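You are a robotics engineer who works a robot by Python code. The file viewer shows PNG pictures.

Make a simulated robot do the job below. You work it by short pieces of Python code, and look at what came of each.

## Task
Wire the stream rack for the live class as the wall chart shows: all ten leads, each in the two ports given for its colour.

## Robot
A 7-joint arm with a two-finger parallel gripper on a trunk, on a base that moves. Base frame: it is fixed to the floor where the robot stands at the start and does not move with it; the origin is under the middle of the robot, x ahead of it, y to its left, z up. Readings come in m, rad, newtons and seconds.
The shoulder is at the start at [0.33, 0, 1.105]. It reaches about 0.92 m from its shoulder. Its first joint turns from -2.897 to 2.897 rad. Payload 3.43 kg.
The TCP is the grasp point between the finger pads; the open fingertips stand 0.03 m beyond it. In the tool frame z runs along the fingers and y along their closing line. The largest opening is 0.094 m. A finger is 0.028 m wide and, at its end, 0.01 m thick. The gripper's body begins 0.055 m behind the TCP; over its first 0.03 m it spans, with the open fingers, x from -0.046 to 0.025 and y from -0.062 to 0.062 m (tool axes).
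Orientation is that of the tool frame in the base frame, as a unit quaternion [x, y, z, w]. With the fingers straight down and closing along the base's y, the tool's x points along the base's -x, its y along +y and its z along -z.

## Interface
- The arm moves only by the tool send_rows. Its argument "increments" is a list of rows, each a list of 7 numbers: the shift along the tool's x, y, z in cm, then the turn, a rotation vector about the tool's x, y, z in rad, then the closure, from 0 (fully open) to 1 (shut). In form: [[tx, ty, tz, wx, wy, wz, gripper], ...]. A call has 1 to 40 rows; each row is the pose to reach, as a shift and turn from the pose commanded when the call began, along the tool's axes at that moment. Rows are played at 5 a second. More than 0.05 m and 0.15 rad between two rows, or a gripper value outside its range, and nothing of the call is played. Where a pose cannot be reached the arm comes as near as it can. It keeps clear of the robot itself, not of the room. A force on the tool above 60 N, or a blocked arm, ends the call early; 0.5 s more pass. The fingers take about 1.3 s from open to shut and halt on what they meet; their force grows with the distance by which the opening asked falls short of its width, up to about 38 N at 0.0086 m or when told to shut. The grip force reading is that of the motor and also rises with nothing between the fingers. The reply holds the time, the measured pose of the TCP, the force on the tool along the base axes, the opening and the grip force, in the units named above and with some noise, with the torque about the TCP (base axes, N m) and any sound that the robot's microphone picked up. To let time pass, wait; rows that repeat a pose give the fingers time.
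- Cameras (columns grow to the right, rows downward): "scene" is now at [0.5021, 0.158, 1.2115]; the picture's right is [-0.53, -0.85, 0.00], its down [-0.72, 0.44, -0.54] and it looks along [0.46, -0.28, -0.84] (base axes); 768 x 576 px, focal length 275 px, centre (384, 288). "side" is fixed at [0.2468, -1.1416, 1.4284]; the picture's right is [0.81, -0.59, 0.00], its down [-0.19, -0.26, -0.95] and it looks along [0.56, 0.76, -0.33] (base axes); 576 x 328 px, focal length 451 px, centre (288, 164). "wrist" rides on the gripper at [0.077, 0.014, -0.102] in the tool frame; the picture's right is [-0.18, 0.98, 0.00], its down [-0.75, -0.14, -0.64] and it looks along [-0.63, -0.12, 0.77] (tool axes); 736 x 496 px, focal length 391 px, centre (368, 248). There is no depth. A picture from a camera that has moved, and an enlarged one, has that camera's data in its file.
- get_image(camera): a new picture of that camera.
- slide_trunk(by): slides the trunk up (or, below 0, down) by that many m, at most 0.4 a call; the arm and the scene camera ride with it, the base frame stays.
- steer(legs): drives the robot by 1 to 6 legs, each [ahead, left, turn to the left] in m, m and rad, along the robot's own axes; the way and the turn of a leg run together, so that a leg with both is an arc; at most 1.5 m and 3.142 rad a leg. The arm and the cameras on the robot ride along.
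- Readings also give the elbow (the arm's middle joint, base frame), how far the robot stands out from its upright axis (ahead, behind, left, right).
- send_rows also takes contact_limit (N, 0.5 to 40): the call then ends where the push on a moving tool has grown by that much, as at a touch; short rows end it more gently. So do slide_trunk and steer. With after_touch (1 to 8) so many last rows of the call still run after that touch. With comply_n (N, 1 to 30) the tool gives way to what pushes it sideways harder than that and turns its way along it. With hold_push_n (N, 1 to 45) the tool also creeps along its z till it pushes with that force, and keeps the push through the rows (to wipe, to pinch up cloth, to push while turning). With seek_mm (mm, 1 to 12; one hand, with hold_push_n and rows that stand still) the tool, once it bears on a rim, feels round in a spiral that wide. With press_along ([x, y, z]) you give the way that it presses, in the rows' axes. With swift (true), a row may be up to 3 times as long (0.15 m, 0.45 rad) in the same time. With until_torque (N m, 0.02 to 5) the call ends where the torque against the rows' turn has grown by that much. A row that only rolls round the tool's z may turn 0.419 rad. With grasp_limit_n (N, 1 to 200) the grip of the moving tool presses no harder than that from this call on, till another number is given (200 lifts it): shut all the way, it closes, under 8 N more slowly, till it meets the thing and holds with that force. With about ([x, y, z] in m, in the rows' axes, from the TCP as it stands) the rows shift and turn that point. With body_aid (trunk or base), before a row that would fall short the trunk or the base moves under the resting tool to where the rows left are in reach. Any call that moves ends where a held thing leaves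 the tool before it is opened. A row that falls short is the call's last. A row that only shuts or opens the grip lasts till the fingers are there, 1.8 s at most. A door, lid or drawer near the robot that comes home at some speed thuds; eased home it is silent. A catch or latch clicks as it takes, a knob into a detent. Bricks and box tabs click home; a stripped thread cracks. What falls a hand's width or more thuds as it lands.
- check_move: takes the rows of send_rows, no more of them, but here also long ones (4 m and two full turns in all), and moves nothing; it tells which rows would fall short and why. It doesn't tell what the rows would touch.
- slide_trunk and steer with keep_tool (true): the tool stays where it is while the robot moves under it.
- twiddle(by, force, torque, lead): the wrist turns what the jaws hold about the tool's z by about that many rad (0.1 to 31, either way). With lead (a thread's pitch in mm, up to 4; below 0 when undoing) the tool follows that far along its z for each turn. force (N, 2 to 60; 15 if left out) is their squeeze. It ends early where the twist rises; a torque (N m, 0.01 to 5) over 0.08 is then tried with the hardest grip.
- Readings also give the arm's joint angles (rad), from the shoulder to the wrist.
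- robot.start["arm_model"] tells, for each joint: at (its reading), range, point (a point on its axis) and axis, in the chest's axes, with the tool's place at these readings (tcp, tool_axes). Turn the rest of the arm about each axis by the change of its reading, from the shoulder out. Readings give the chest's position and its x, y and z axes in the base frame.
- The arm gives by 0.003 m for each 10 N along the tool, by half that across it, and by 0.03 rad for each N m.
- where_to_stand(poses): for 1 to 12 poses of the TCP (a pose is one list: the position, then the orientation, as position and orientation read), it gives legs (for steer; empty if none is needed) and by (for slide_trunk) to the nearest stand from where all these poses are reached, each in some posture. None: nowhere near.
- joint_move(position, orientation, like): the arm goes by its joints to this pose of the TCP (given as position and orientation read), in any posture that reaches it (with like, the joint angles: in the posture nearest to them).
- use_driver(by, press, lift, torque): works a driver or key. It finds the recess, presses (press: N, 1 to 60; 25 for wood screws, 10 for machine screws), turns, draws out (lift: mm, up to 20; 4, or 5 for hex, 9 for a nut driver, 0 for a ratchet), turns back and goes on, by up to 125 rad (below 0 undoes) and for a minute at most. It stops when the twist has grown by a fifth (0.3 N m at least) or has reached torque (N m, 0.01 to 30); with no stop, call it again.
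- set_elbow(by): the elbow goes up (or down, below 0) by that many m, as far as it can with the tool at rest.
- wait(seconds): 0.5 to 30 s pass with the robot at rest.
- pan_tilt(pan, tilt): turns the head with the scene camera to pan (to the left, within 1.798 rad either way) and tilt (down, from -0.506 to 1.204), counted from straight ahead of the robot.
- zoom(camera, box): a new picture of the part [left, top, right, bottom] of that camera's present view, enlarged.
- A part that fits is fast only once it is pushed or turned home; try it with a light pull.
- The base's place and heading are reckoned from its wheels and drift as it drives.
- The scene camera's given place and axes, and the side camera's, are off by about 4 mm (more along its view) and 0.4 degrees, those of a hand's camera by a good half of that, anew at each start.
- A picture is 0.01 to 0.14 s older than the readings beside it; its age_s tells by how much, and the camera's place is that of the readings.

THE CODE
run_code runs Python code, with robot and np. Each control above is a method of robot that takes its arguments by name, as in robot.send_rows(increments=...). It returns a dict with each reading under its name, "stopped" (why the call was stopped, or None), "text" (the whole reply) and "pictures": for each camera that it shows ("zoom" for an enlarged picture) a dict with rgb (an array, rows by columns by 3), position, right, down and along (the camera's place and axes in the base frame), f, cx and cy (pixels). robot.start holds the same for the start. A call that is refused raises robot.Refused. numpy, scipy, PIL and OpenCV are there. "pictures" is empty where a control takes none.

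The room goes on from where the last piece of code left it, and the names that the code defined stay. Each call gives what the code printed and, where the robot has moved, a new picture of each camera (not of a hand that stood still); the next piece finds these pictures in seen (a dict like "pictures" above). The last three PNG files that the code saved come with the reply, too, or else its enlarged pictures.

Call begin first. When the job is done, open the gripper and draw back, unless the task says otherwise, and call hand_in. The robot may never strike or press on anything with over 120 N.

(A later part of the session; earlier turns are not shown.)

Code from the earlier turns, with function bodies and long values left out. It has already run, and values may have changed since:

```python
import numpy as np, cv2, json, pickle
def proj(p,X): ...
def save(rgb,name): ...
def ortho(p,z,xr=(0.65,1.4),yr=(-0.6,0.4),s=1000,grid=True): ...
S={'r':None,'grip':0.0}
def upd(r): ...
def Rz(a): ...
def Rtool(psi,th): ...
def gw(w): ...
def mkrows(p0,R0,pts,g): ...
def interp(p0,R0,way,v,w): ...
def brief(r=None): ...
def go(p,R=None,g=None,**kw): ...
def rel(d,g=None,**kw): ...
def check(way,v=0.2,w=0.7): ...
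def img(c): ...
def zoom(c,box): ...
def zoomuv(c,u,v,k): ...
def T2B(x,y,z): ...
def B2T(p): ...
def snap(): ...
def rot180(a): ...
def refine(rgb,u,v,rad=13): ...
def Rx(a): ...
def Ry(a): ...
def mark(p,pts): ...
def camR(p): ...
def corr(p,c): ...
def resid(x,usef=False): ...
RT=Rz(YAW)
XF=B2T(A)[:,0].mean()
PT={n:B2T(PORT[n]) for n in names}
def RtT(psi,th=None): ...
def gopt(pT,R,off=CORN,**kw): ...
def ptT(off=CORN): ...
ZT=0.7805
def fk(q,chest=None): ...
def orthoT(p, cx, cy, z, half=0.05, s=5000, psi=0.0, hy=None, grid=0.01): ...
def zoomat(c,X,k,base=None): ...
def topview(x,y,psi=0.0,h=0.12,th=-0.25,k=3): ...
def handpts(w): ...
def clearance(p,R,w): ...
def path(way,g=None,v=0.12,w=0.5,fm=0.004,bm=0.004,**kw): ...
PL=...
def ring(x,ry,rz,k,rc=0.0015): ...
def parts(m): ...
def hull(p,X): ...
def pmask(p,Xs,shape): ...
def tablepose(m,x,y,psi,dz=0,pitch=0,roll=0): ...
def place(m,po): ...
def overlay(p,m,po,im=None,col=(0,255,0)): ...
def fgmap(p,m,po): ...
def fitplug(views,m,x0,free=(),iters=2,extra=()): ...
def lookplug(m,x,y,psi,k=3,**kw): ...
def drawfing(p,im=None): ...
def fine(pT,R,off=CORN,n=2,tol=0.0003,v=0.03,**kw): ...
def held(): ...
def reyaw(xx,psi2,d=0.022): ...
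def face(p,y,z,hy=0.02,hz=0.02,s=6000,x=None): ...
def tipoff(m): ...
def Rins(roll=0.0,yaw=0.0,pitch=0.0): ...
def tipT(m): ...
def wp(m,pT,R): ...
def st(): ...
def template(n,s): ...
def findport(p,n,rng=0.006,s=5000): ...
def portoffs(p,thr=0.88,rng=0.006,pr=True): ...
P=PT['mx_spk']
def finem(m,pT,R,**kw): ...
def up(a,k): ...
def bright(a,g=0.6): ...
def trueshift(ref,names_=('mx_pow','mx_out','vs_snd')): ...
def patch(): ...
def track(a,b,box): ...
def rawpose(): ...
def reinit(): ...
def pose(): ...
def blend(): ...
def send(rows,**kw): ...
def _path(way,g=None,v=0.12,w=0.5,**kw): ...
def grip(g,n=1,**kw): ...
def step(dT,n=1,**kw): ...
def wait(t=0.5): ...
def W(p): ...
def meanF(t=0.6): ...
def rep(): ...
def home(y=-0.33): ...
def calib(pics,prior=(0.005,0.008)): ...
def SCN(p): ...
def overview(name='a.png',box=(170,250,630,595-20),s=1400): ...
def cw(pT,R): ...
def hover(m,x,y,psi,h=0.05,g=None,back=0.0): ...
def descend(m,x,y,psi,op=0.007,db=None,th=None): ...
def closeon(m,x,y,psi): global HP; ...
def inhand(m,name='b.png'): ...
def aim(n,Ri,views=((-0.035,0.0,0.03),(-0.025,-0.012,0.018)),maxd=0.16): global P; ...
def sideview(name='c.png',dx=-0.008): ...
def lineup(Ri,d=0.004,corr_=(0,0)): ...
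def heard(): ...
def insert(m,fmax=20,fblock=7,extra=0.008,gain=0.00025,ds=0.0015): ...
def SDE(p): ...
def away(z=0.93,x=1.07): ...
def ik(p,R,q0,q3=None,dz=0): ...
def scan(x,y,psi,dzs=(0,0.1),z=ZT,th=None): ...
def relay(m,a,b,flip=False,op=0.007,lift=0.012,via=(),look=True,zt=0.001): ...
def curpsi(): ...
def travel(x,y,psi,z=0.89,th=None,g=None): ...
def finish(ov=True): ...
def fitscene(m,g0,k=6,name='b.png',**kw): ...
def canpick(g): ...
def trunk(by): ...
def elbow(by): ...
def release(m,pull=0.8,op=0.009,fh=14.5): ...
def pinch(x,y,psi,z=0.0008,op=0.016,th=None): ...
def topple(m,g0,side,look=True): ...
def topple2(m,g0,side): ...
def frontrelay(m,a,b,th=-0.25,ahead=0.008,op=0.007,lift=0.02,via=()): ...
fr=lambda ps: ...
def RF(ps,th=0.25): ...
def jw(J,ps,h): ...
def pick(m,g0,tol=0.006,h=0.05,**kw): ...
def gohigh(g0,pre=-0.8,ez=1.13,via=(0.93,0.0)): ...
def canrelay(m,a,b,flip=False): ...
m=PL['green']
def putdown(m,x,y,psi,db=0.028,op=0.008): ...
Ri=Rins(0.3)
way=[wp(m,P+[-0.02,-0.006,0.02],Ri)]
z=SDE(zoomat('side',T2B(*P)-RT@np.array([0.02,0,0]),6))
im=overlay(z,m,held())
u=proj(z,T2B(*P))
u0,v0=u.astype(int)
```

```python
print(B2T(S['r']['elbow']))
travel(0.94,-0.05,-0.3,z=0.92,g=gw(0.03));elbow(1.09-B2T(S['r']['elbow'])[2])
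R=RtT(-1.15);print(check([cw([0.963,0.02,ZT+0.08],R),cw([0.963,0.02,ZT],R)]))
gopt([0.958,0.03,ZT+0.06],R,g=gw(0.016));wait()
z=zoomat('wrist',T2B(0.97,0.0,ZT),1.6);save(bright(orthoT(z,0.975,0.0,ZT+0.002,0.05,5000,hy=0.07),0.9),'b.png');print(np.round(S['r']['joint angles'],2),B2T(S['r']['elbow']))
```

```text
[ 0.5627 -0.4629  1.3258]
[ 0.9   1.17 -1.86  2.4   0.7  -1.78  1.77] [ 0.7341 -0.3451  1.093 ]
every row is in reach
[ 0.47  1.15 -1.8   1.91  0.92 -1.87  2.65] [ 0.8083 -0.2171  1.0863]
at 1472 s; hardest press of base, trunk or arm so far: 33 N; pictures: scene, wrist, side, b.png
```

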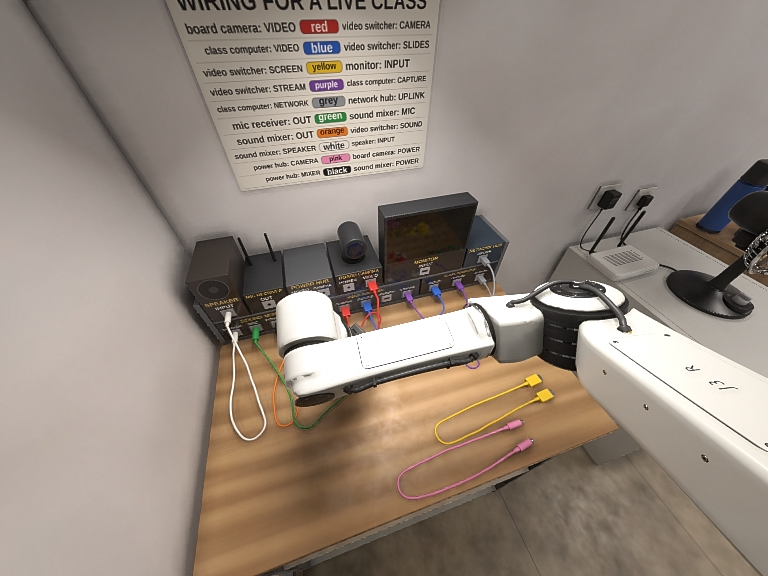

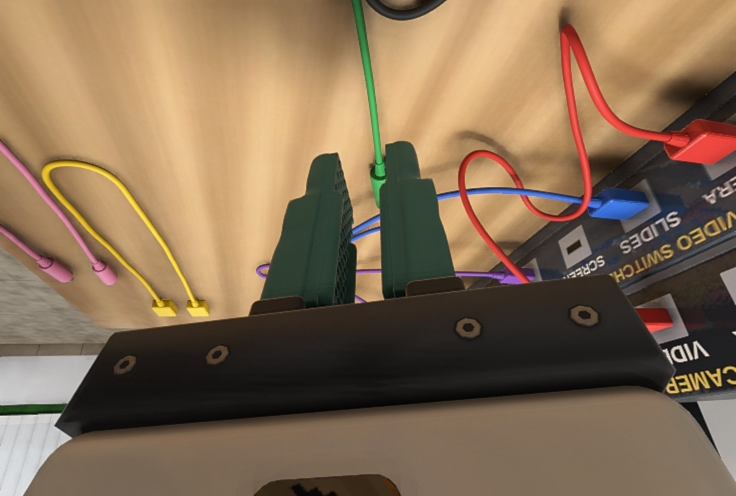

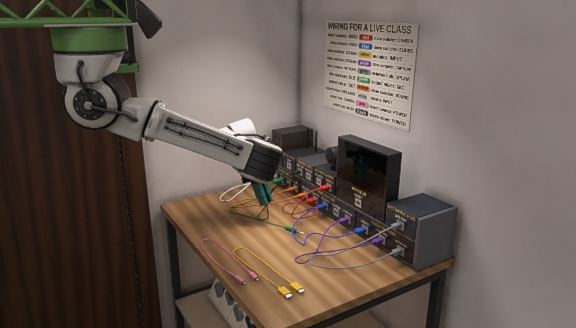

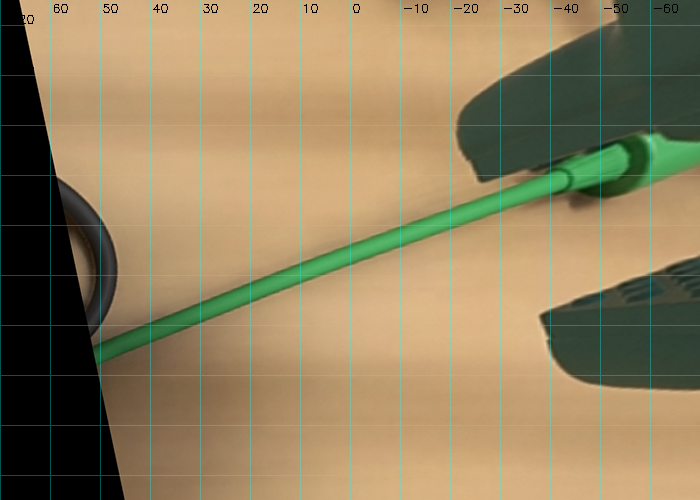

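```python
R=pinch(0.9655,0.02,-1.2)
way=[cw([0.9655,0.02,ZT+0.004],R),cw([0.93,0.06,ZT+0.004],RtT(-1.0)),cw([0.84,0.075,ZT+0.004],RtT(-0.6))]
c=check(way);assert 'every' in c,c
path(way,v=0.05,fm=-1);gopt([0.84,0.075,ZT+0.002],RtT(-0.6),v=0.02,contact_limit=2,fm=-1);grip(gw(0.02),2)
gopt([0.85,0.07,ZT+0.07],RtT(-0.6),fm=-1);wait();gopt([0.94,0.0,0.93],RtT(-0.2));home();overview()
```

```text
down 0.0010026249405803433 False
w 0.0023
at 1489 s; hardest press of base, trunk or arm so far: 33 N; pictures: scene, wrist, side, a.png
```

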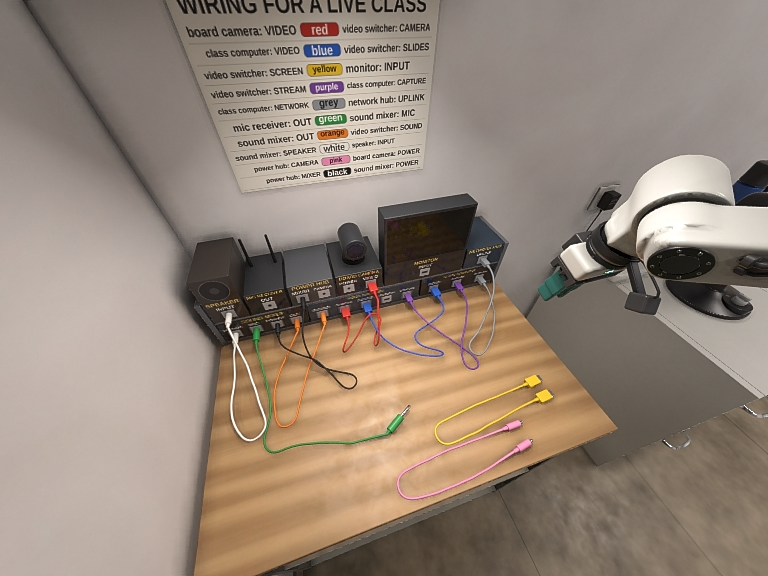

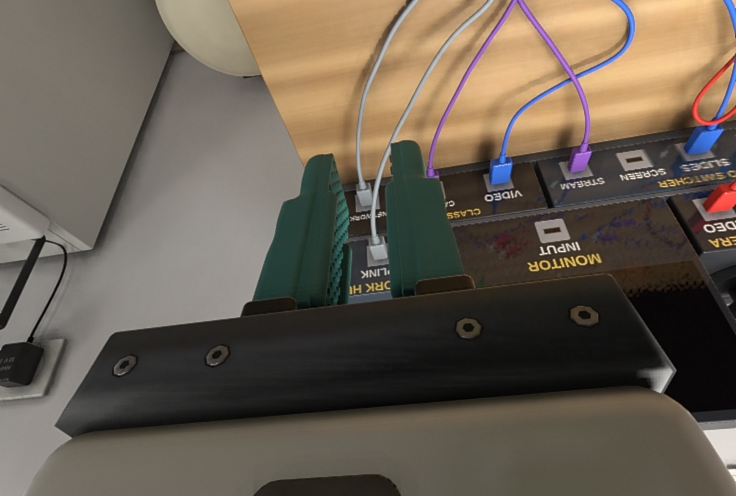

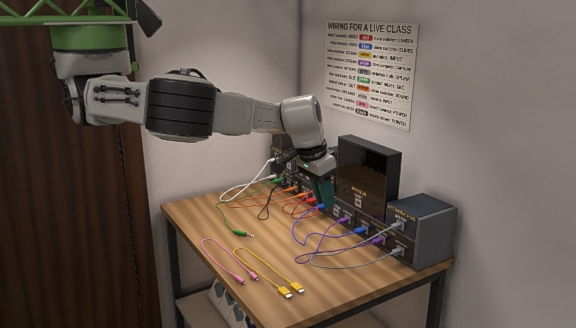

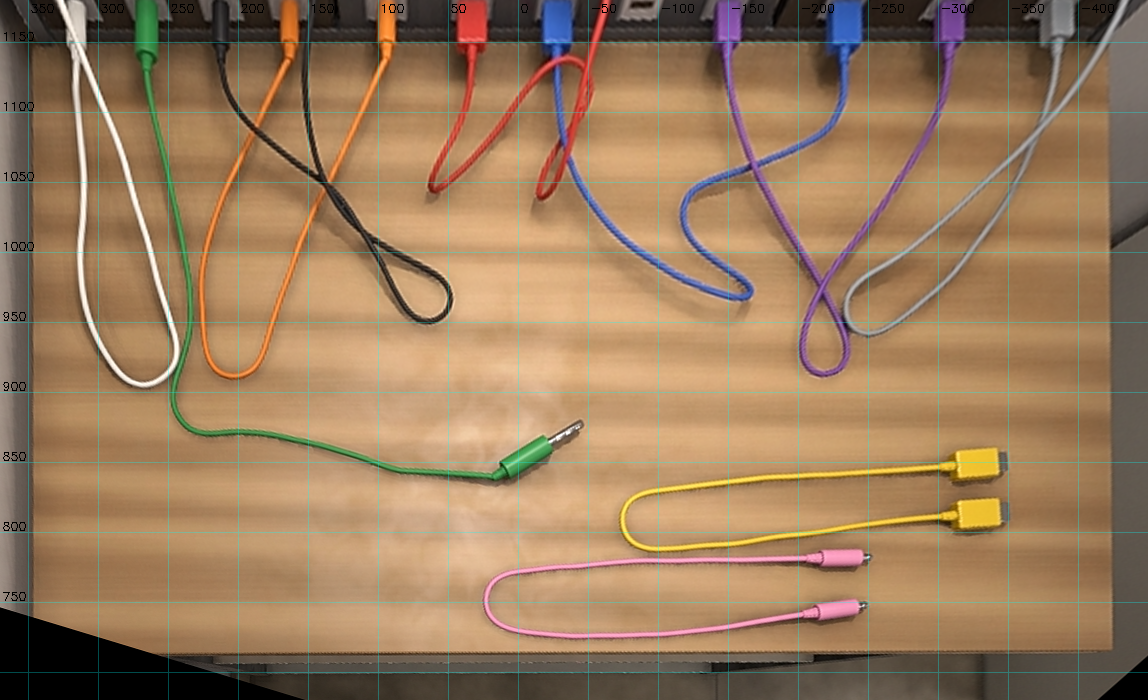

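```python
g0=fitscene(m,np.array([0.864,-0.021,-1.03]),name='c.png')
gohigh(g0,pre=-0.6,ez=1.12);xx=pick(m,g0,db=0.031,op=0.007)
Ri=Rins(0);port='mic_out'
way=[wp(m,[0.93,-0.03,0.88],Rins(0,-0.9)),wp(m,[1.01,0.06,0.92],Rins(0,-0.45))]
c=check(way);assert 'every' in c,c
path(way,v=0.07);trunk(1.24-S['r']['chest position'][2]);print(np.round(S['r']['joint angles'],2),B2T(S['r']['elbow']))
if B2T(S['r']['elbow'])[2]<1.1: elbow(1.12-B2T(S['r']['elbow'])[2])
way=[wp(m,[1.07,0.15,0.93],Rins(0,-0.15)),wp(m,[1.10,0.204,0.925],Ri)];c=check(way);assert 'every' in c,c
path(way,v=0.07);wait();inhand(m);z=zoom('side',(180,140,360,242));save(bright(z['rgb'],0.8),'c.png')
```

```text
scene fit [ 0.8619 -0.0208 -1.0204]
None [0.4827, -0.1488, 1.3917] [-0.589, 0.021]
elbow 1.1821
[ 0.93  0.8  -2.24  2.14  0.24 -1.78  2.06] [ 0.6674 -0.2823  1.1204]
[ 0.84  0.61 -2.01  2.01  0.26 -1.98  2.29] [ 0.652  -0.228   1.0796] every row is in reach
plug [ 0.862  -0.0204 -1.0231]
touch [-0.   0.  -0.8] [-0.5, 0.5, 1.1] True
w 0.0135 gf 38.0 F [0.2, -0.4, 0.0]
in hand [-0.0172  0.      0.0358]
None [0.4827, -0.1483, 1.2413] [-0.435, 0.175]
[ 0.42  0.99 -1.54  2.06  0.66 -2.    1.88] [ 0.793  -0.1952  1.0388]
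[ 0.44  1.23 -1.72  2.09  0.86 -1.82  2.07] [ 0.824  -0.2153  1.1118]
at 1520 s; hardest press of base, trunk or arm so far: 33 N; pictures: scene, wrist, side, a.png, b.png, c.png
```

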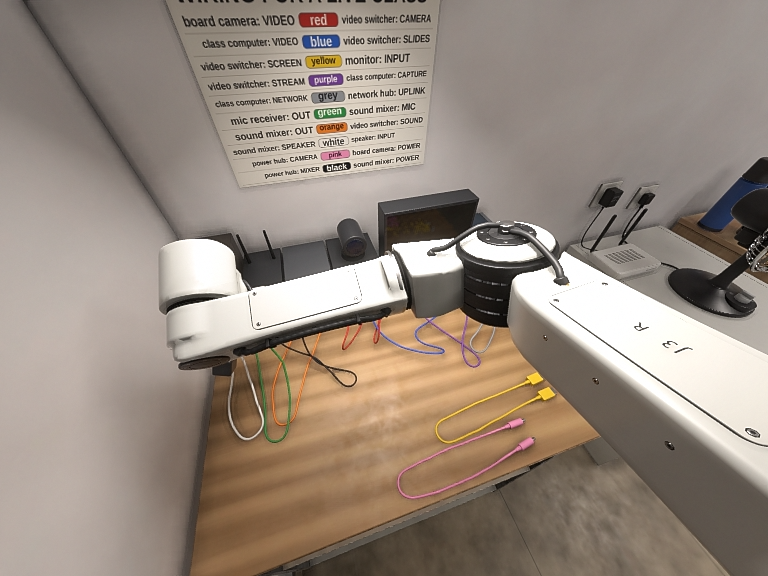

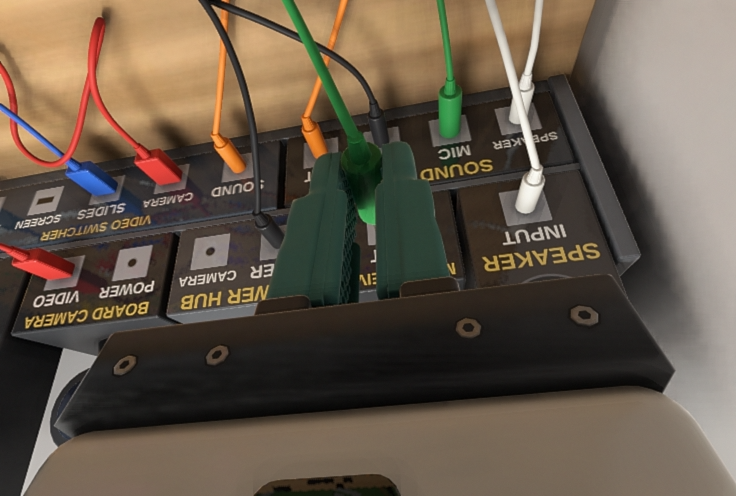

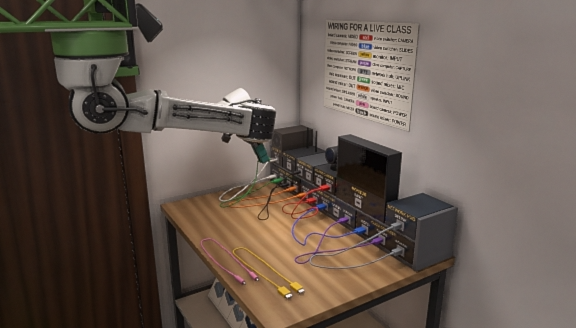

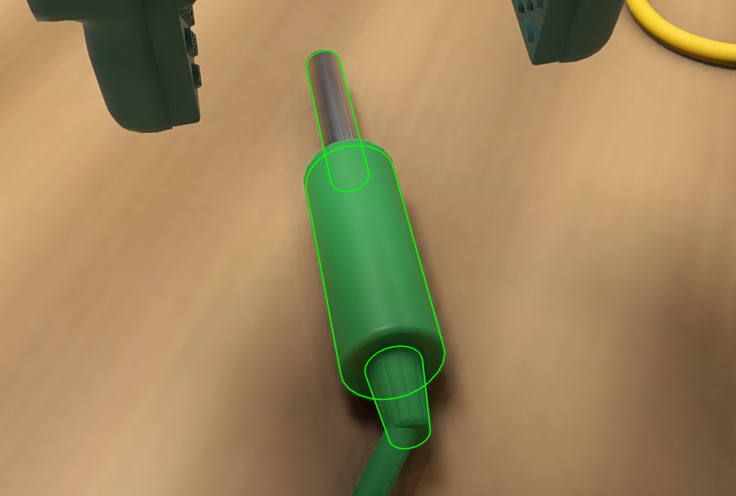

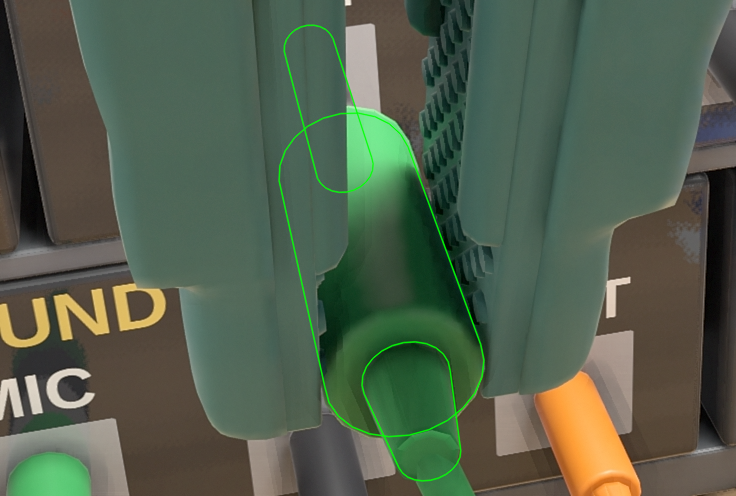

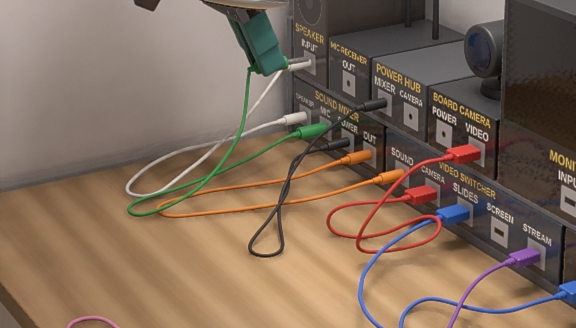

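```python
aim(port,Ri,maxd=0.2);lineup(Ri,0.005,(0,0.001));sideview();inhand(m)
def plates(names,k=2,name='a.png'):
    z=zoomat('wrist',T2B(*P),k);im=z['rgb'].copy()
    for n in names:
        c=PT[n]+P-PT[port];pts=np.array([T2B(XF,c[1]+a*0.013,c[2]+b*0.013) for a,b in((1,1),(1,-1),(-1,-1),(-1,1))])
        cv2.polylines(im,[np.round(proj(z,pts)).astype(np.int32)],True,(0,255,0),1)
    save(rot180(im),name)
plates(['mic_out','ph_mix','spk_in','mx_pow','mx_out','mx_mic'])
```

```text
{'ph_cam': (-3.3, -1.1), 'bc_pow': (-3.3, -1.2)}
{'ph_cam': (-3.3, -0.7), 'bc_pow': (-3.3, -0.9)}
port offset [-3.3 -0.8]
F0 [-0.1829  0.0238 -0.21  ]
at 1526 s; hardest press of base, trunk or arm so far: 33 N; pictures: scene, wrist, side, c.png, b.png, a.png
```

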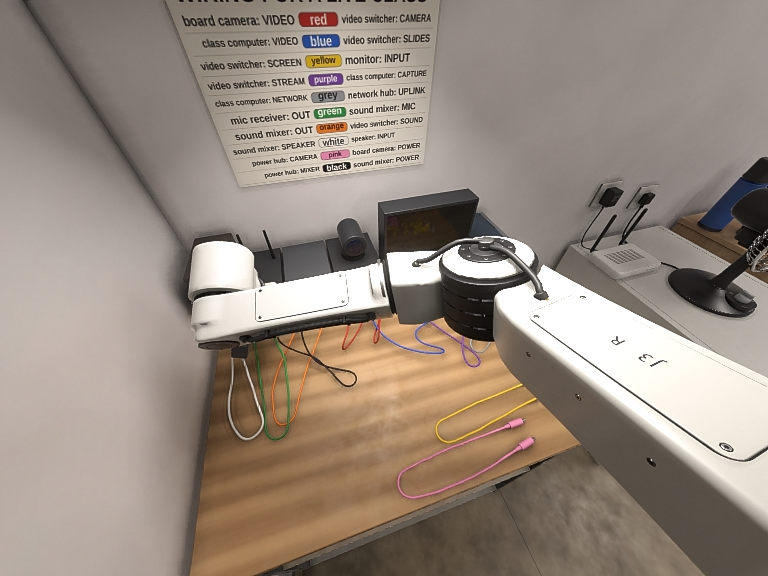

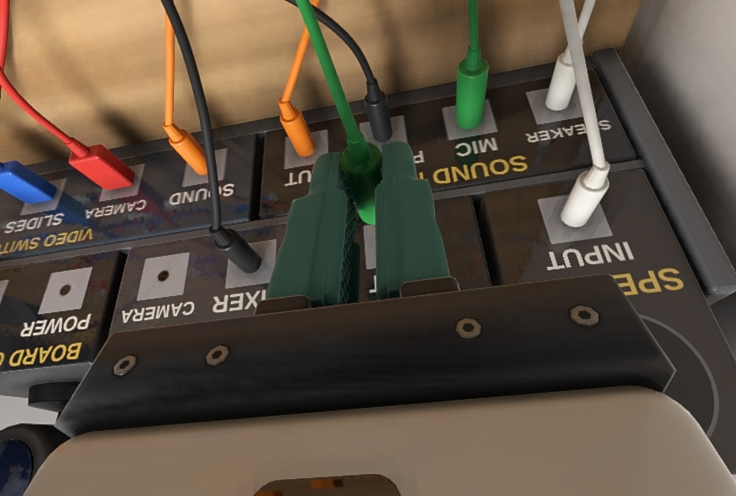

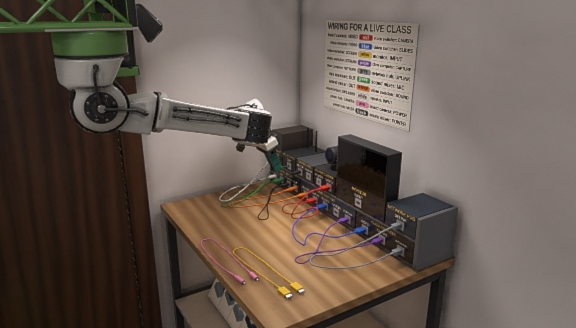

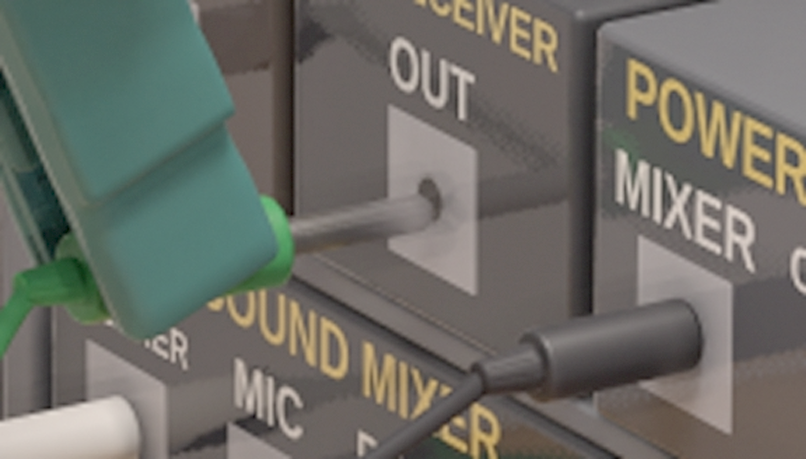

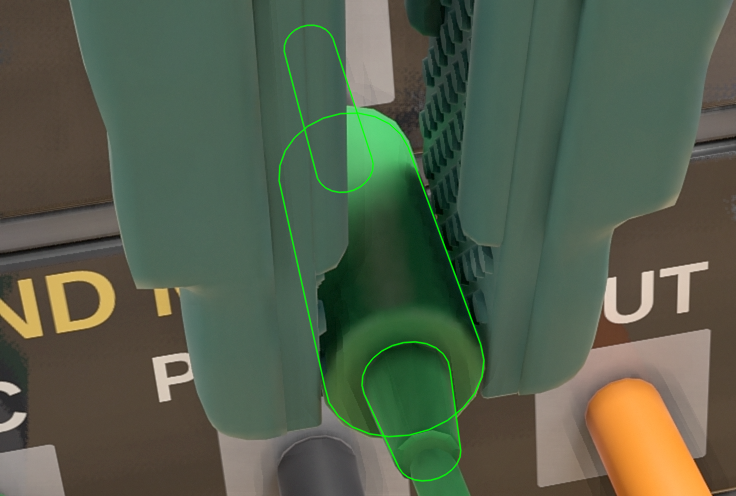

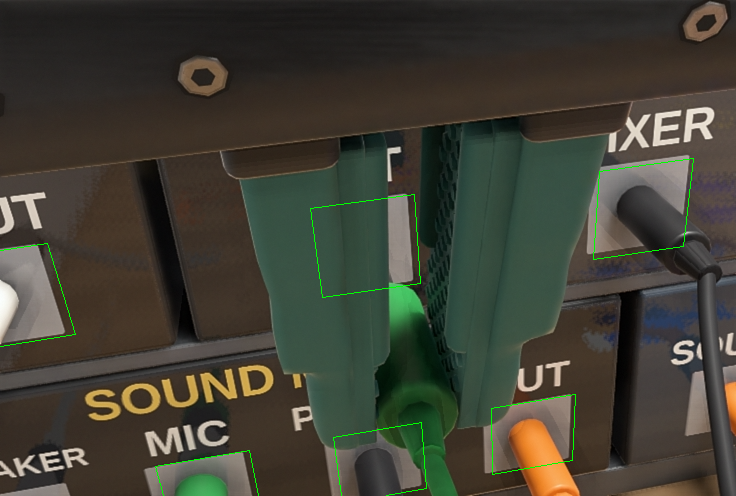

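```python
step([0,0.0017,0.0014],2);wait();sideview()
```

```text
at 1528 s; hardest press of base, trunk or arm so far: 33 N; pictures: scene, wrist, side, c.png
```

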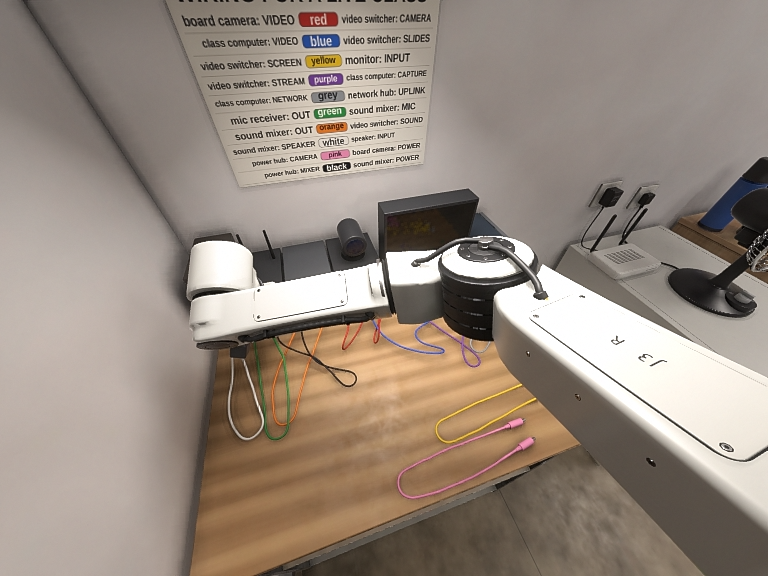

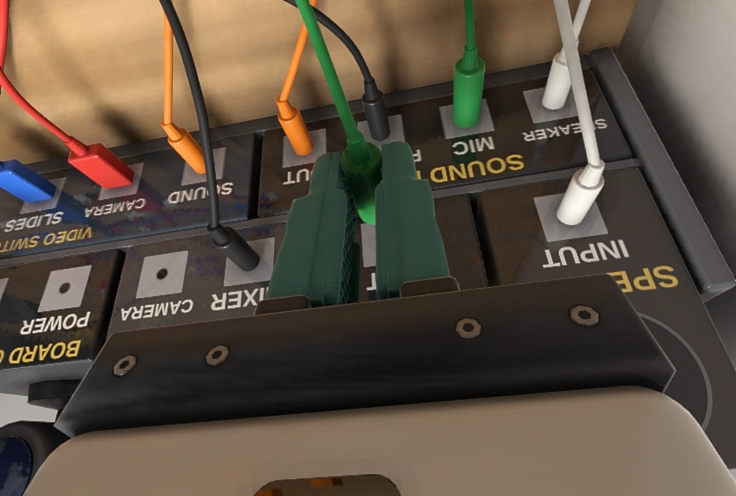

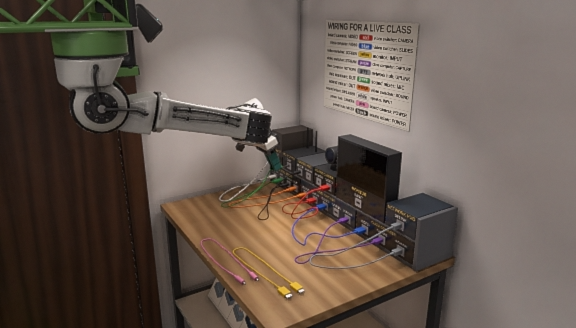

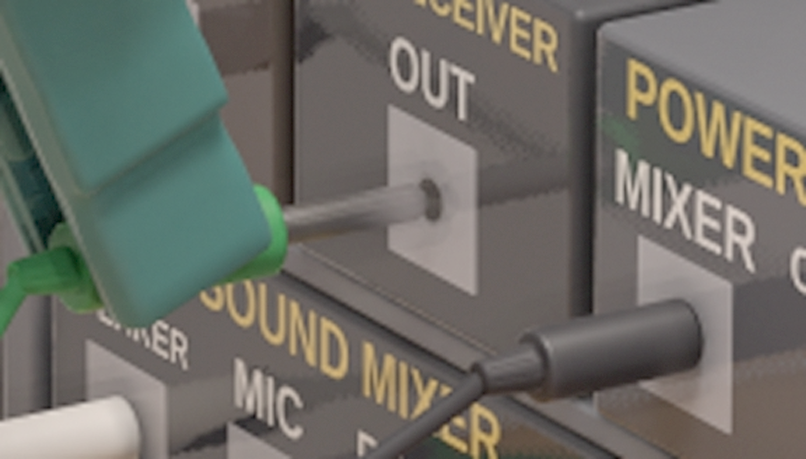

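```python
print(finish())
```

```text
[-3.5  1.7  2.4] [ 0.1 -0.3  0.1] 
[-2.   1.7  2.4] [ 0.3 -0.1  0.2] 
[-0.5  1.7  2.4] [-0.4  1.  -1.2] 
[1.  1.9 2.1] [-2.5  1.  -1.7] 
[2.5 2.2 1.7] [-0.4  2.3 -0.8] 
[4.  2.8 1.5] [ 0.5 -0.7 -0.7] 
[5.5 2.6 1.3] [-0.9 -2.  -1.7] 
[7.  2.1 0.9] [-0.9 -2.5  0. ] 
[8.5 1.5 0.9] [-2.3 -1.  -1.1] 
[10.   1.2  0.6] [-3.8  0.1 -1.7] 
[11.5  1.2  0.2] [-3.2  0.7 -0.2] 
[13.   1.4  0.2] [-3.2  0.   0.1] 
[14.5  1.4  0.2] [-2.6  0.   0.3] 
[16.   1.4  0.2] [-4.7  0.   0.3] 
[17.5  1.4  0.2] [-5.5  0.6  0.8] 
[19.   1.4  0.2] [-8.   0.6  1.1] 
[20.5  1.4  0.3] [-10.6  -0.1   3. ] 
[22.   1.4  0.5] [-9.2  0.2  2.6] 
[23.5  1.4  0.7] [-8.7 -0.7 -0.2] 
[25.   1.4  0.7] [-8.7 -0.4  0.8] 
[26.5  1.4  0.7] [-8.5 -0.4  0.5] 
[28.   1.4  0.7] [-8.8 -0.7  0.6] 
[29.5  1.3  0.7] [-8.9  0.1  1. ] heard: snap
snap
home [30.5  1.3  0.7] [-10.2  -0.7  -0.6] []
home [31.5  1.3  0.7] [-11.6  -0.5  -0. ] []
home [32.5  1.3  0.7] [-15.7  -2.6   1.7] []
pull [ 3.2  3.3 -1.9] at [25.5  1.3  0.7] []
True
at 1575 s; hardest press of base, trunk or arm so far: 33 N; pictures: scene, wrist, side, c.png, a.png
```

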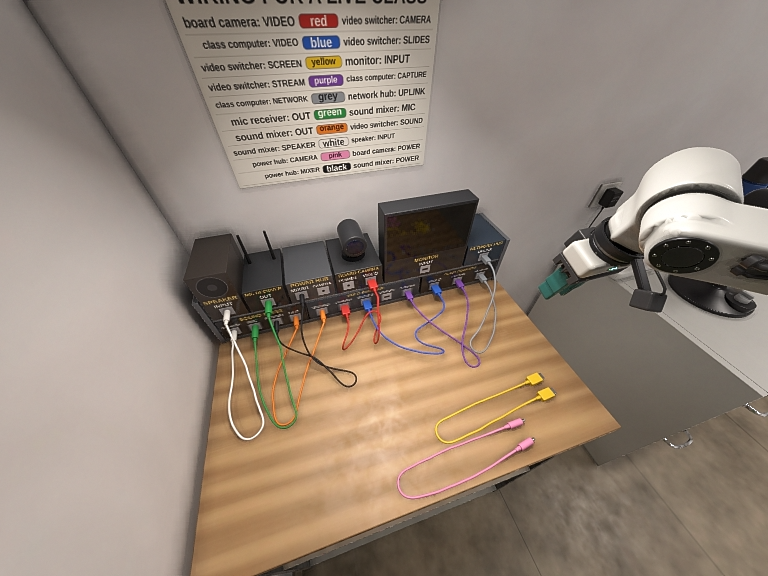

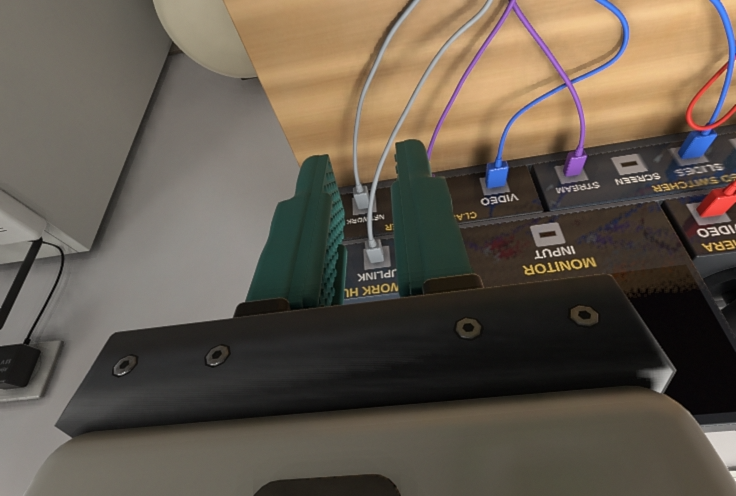

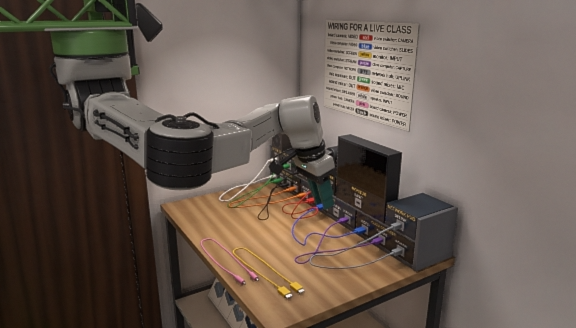

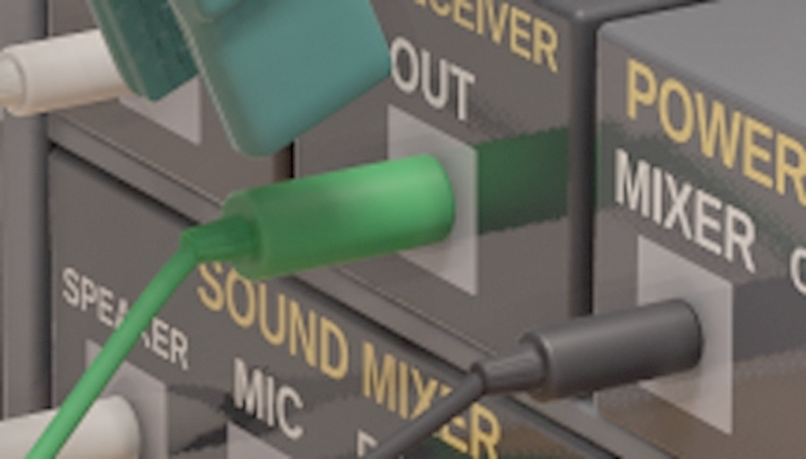

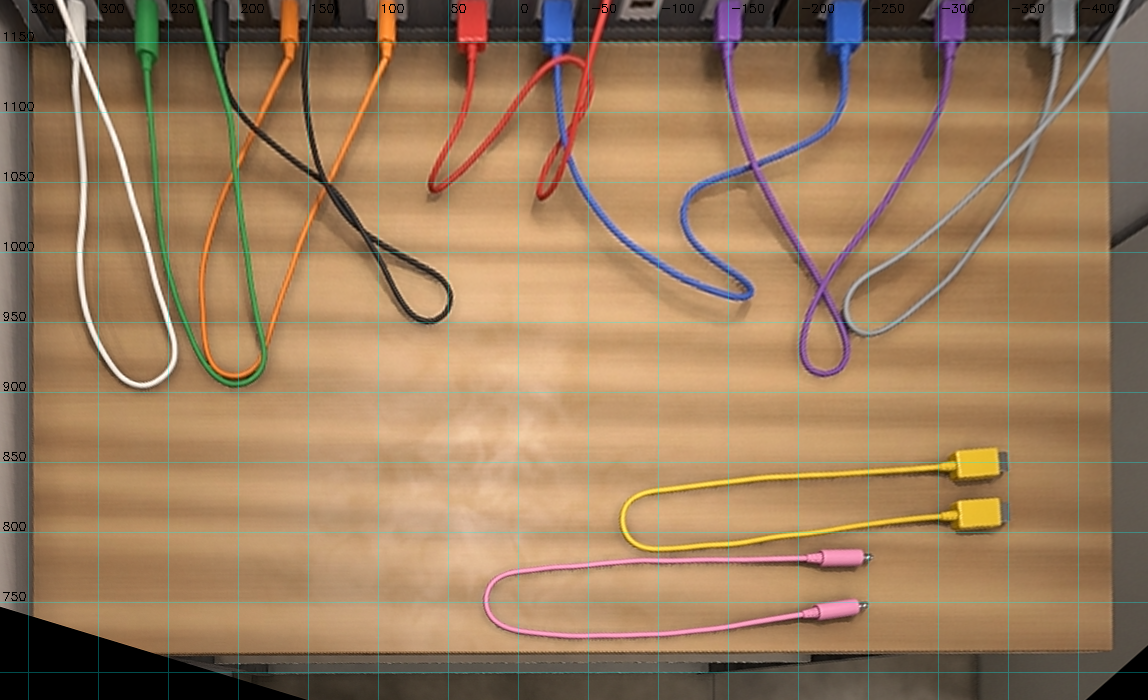

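```python
PL['yellow']=dict(PL['red']);m=PL['yellow']
gA=fitscene(m,np.array([0.850,-0.341,-1.53]),name='c.png');gB=fitscene(m,np.array([0.814,-0.341,-1.53]),name='b.png')
scan(*gA,dzs=(0,0.14))
z=SCN(zoomat('scene',T2B(0.83,-0.33,ZT+0.005),6));save(orthoT(z,0.83,-0.32,ZT+0.01,0.04,7000,hy=0.05),'a.png')
```

```text
scene fit [ 0.8492 -0.3403 -1.4886]
scene fit [ 0.8136 -0.3414 -1.4983]
0 [ 1.14  0.09 -1.    1.96 -0.33 -1.9   1.23] err 0.000 margin 0.11 elbow [ 0.54 -0.14  0.87]
0 [ 1.48  0.16 -1.4   1.97 -0.25 -1.93  1.32] err 0.000 margin 0.08 elbow [ 0.54 -0.17  0.88]
0 [ 1.65  0.47 -1.8   2.04  0.06 -1.96  1.69] err 0.000 margin 0.04 elbow [ 0.52 -0.27  0.91]
0 [ 1.39  1.26 -2.2   2.15  0.69 -1.59  2.5 ] err 0.000 margin 0.37 elbow [ 0.59 -0.44  1.11]
0 [ 1.1   1.65 -2.5   2.18  0.84 -1.17  2.86] err 0.000 margin 0.07 elbow [ 0.69 -0.42  1.24]
0.14 [ 1.21 -0.01 -1.    1.59 -0.39 -1.48  1.31] err 0.000 margin 0.53 elbow [ 0.53 -0.11  1.01]
0.14 [ 1.62 -0.01 -1.4   1.59 -0.4  -1.48  1.3 ] err 0.000 margin 0.53 elbow [ 0.53 -0.11  1.01]
0.14 [ 1.95  0.05 -1.8   1.6  -0.35 -1.5   1.36] err 0.004 margin 0.51 elbow [ 0.52 -0.13  1.01]
0.14 [ 1.51  0.81 -2.2   1.74  0.33 -1.49  2.21] err 0.000 margin 0.37 elbow [ 0.54 -0.36  1.11]
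0.14 [ 1.17  1.22 -2.5   1.8   0.62 -1.21  2.7 ] err 0.000 margin 0.07 elbow [ 0.65 -0.41  1.23]
at 1575 s; hardest press of base, trunk or arm so far: 33 N; pictures: c.png, b.png, a.png
```

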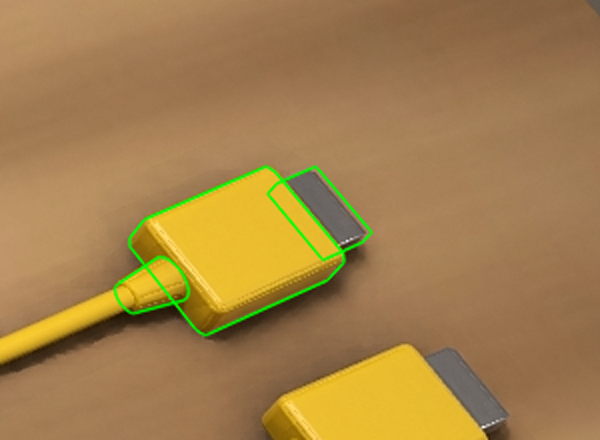

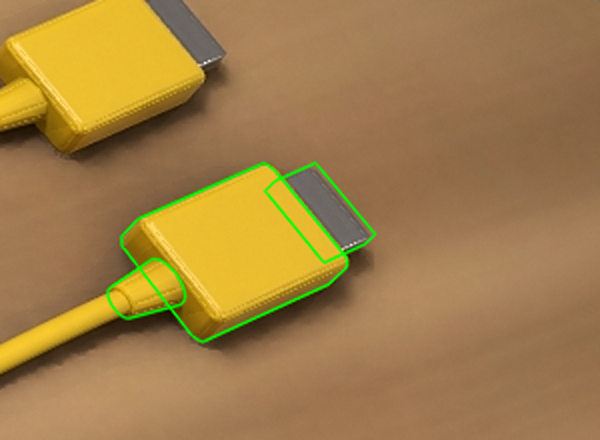

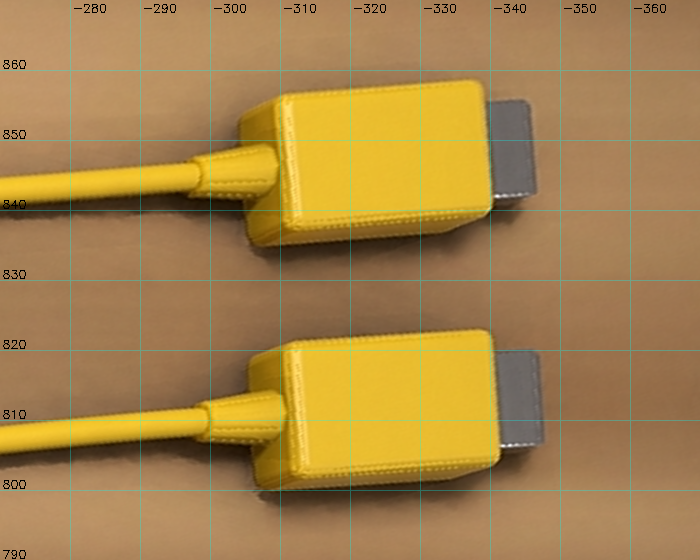

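```python
g0=gA.copy();travel(0.90,-0.34,-0.7,z=0.90,g=gw(0.04));e=B2T(S['r']['elbow'])[2];print(e)
if abs(e-1.12)>0.03: elbow(1.12-e)
travel(*g0);print(np.round(S['r']['joint angles'],2),B2T(S['r']['elbow']));xx=pick(m,g0,op=0.005);print(B2T(S['r']['elbow']))
```

```text
1.1251
[ 1.46  1.3  -1.92  2.35  0.87 -1.84  2.43] [ 0.5732 -0.4512  1.1258]
plug [ 0.8523 -0.341  -1.4932]
touch [-0.   0.  -0.5] [-0.1, -0.5, 1.5] True
w 0.0189 gf 37.7 F [-0.3, -0.1, 0.9]
in hand [-0.0136  0.      0.0367]
[ 0.5822 -0.44    1.1019]
at 1588 s; hardest press of base, trunk or arm so far: 33 N; pictures: scene, wrist, side, a.png, b.png
```

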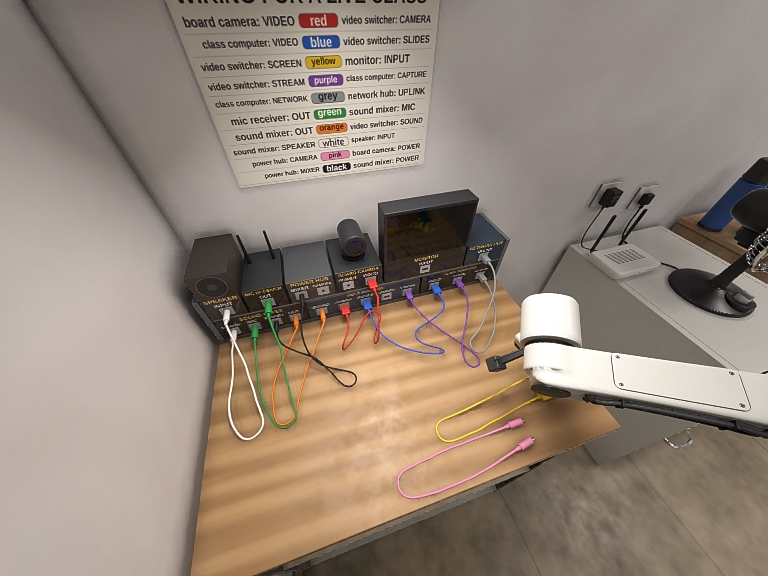

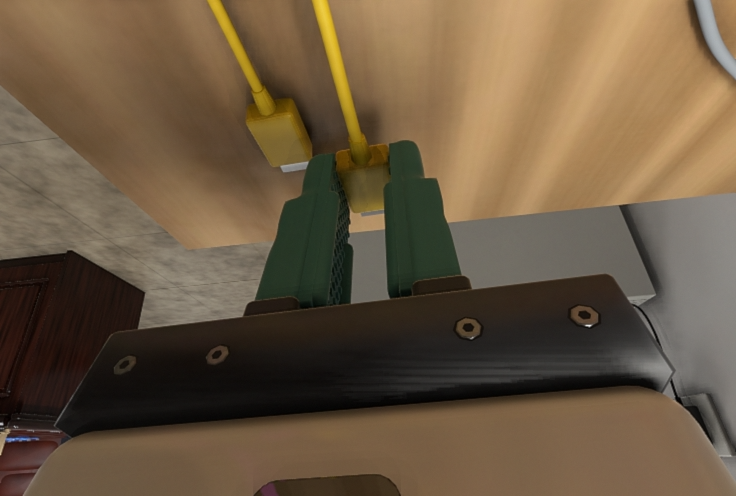

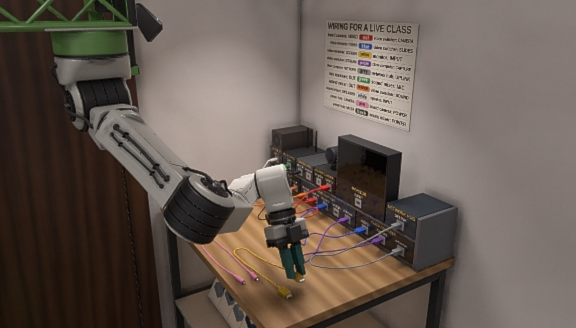

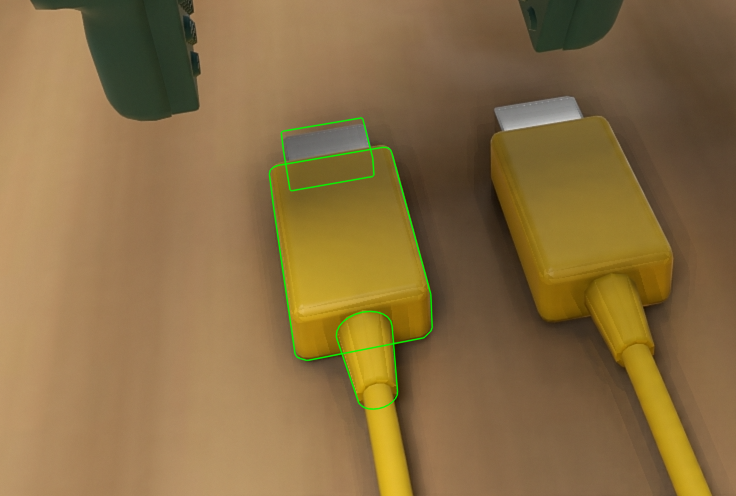

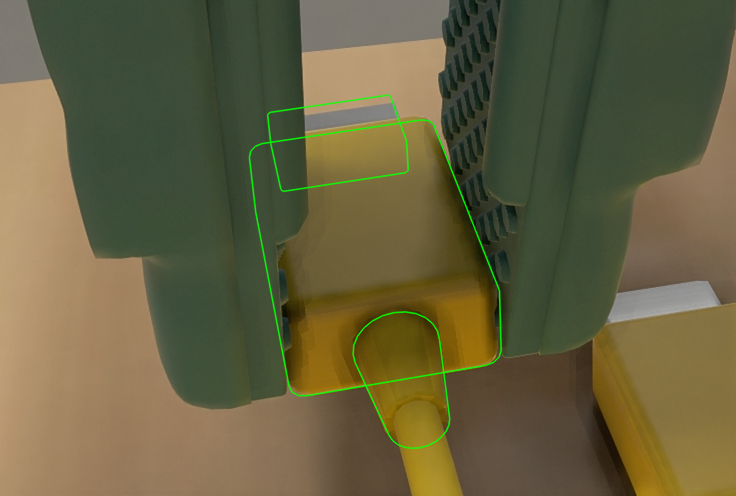

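```python
Ri=Rins(0);port='vs_scr'
way=[wp(m,[0.87,-0.35,0.86],Rins(0,-1.4)),wp(m,[0.98,-0.29,0.88],Rins(0,-0.95)),wp(m,[1.06,-0.18,0.885],Rins(0,-0.4)),wp(m,[1.105,-0.085,0.87],Ri)]
c=check(way);assert 'every' in c,c
path(way,v=0.07);wait();e=B2T(S['r']['elbow']);print(e)
if e[2]<1.1: elbow(1.12-e[2])
inhand(m);z=zoom('side',(230,160,410,262));save(bright(z['rgb'],0.8),'c.png')
```

```text
[ 0.7743 -0.3353  1.1689]
at 1595 s; hardest press of base, trunk or arm so far: 33 N; pictures: scene, wrist, side, b.png, c.png
```

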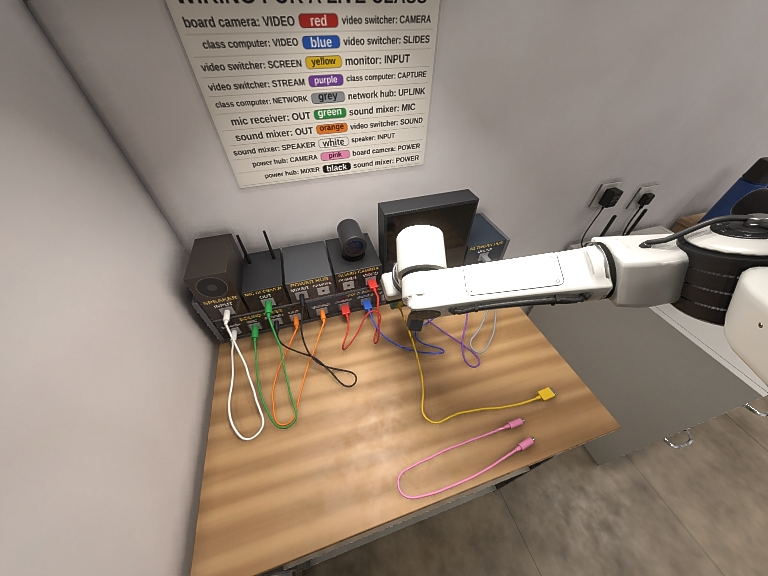

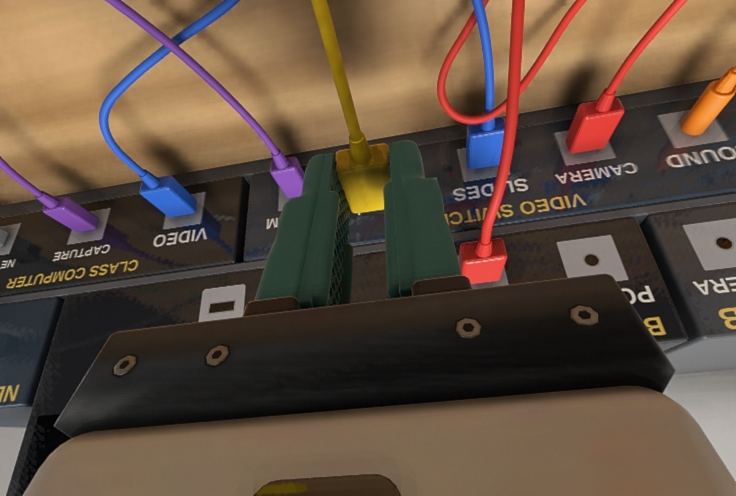

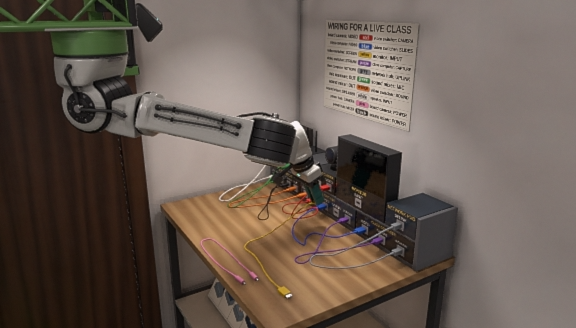

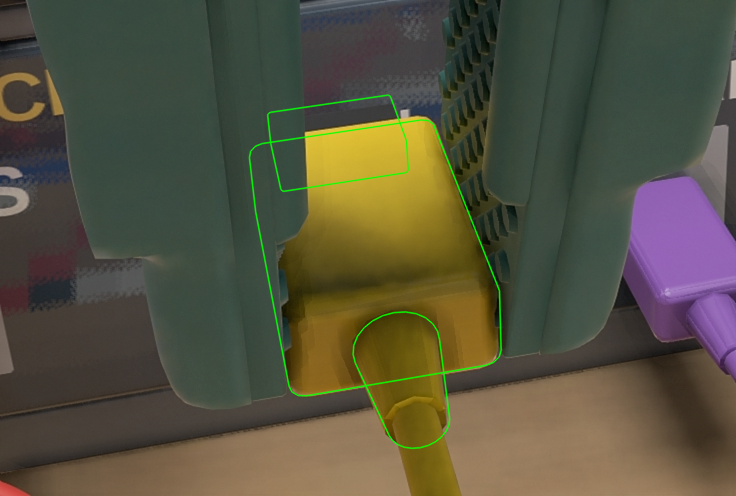

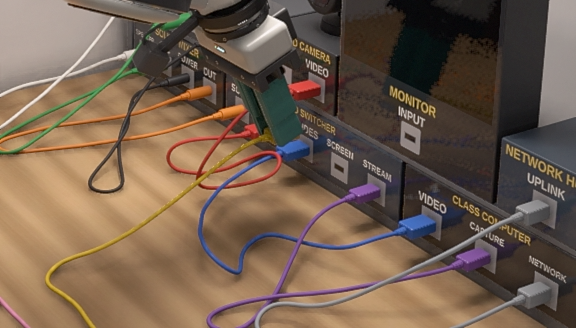

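```python
aim(port,Ri,views=((-0.035,-0.004,0.03),(-0.025,-0.006,0.018)));lineup(Ri,0.004,(0,0.0005));sideview();inhand(m)
z=zoom('side',(290,165,350,199));save(bright(z['rgb'],0.8),'a.png')
```

```text
{}
{}
port offset [0. 0.]
F0 [-0.3921 -0.1055 -0.07  ]
at 1602 s; hardest press of base, trunk or arm so far: 33 N; pictures: scene, wrist, side, c.png, b.png, a.png
```

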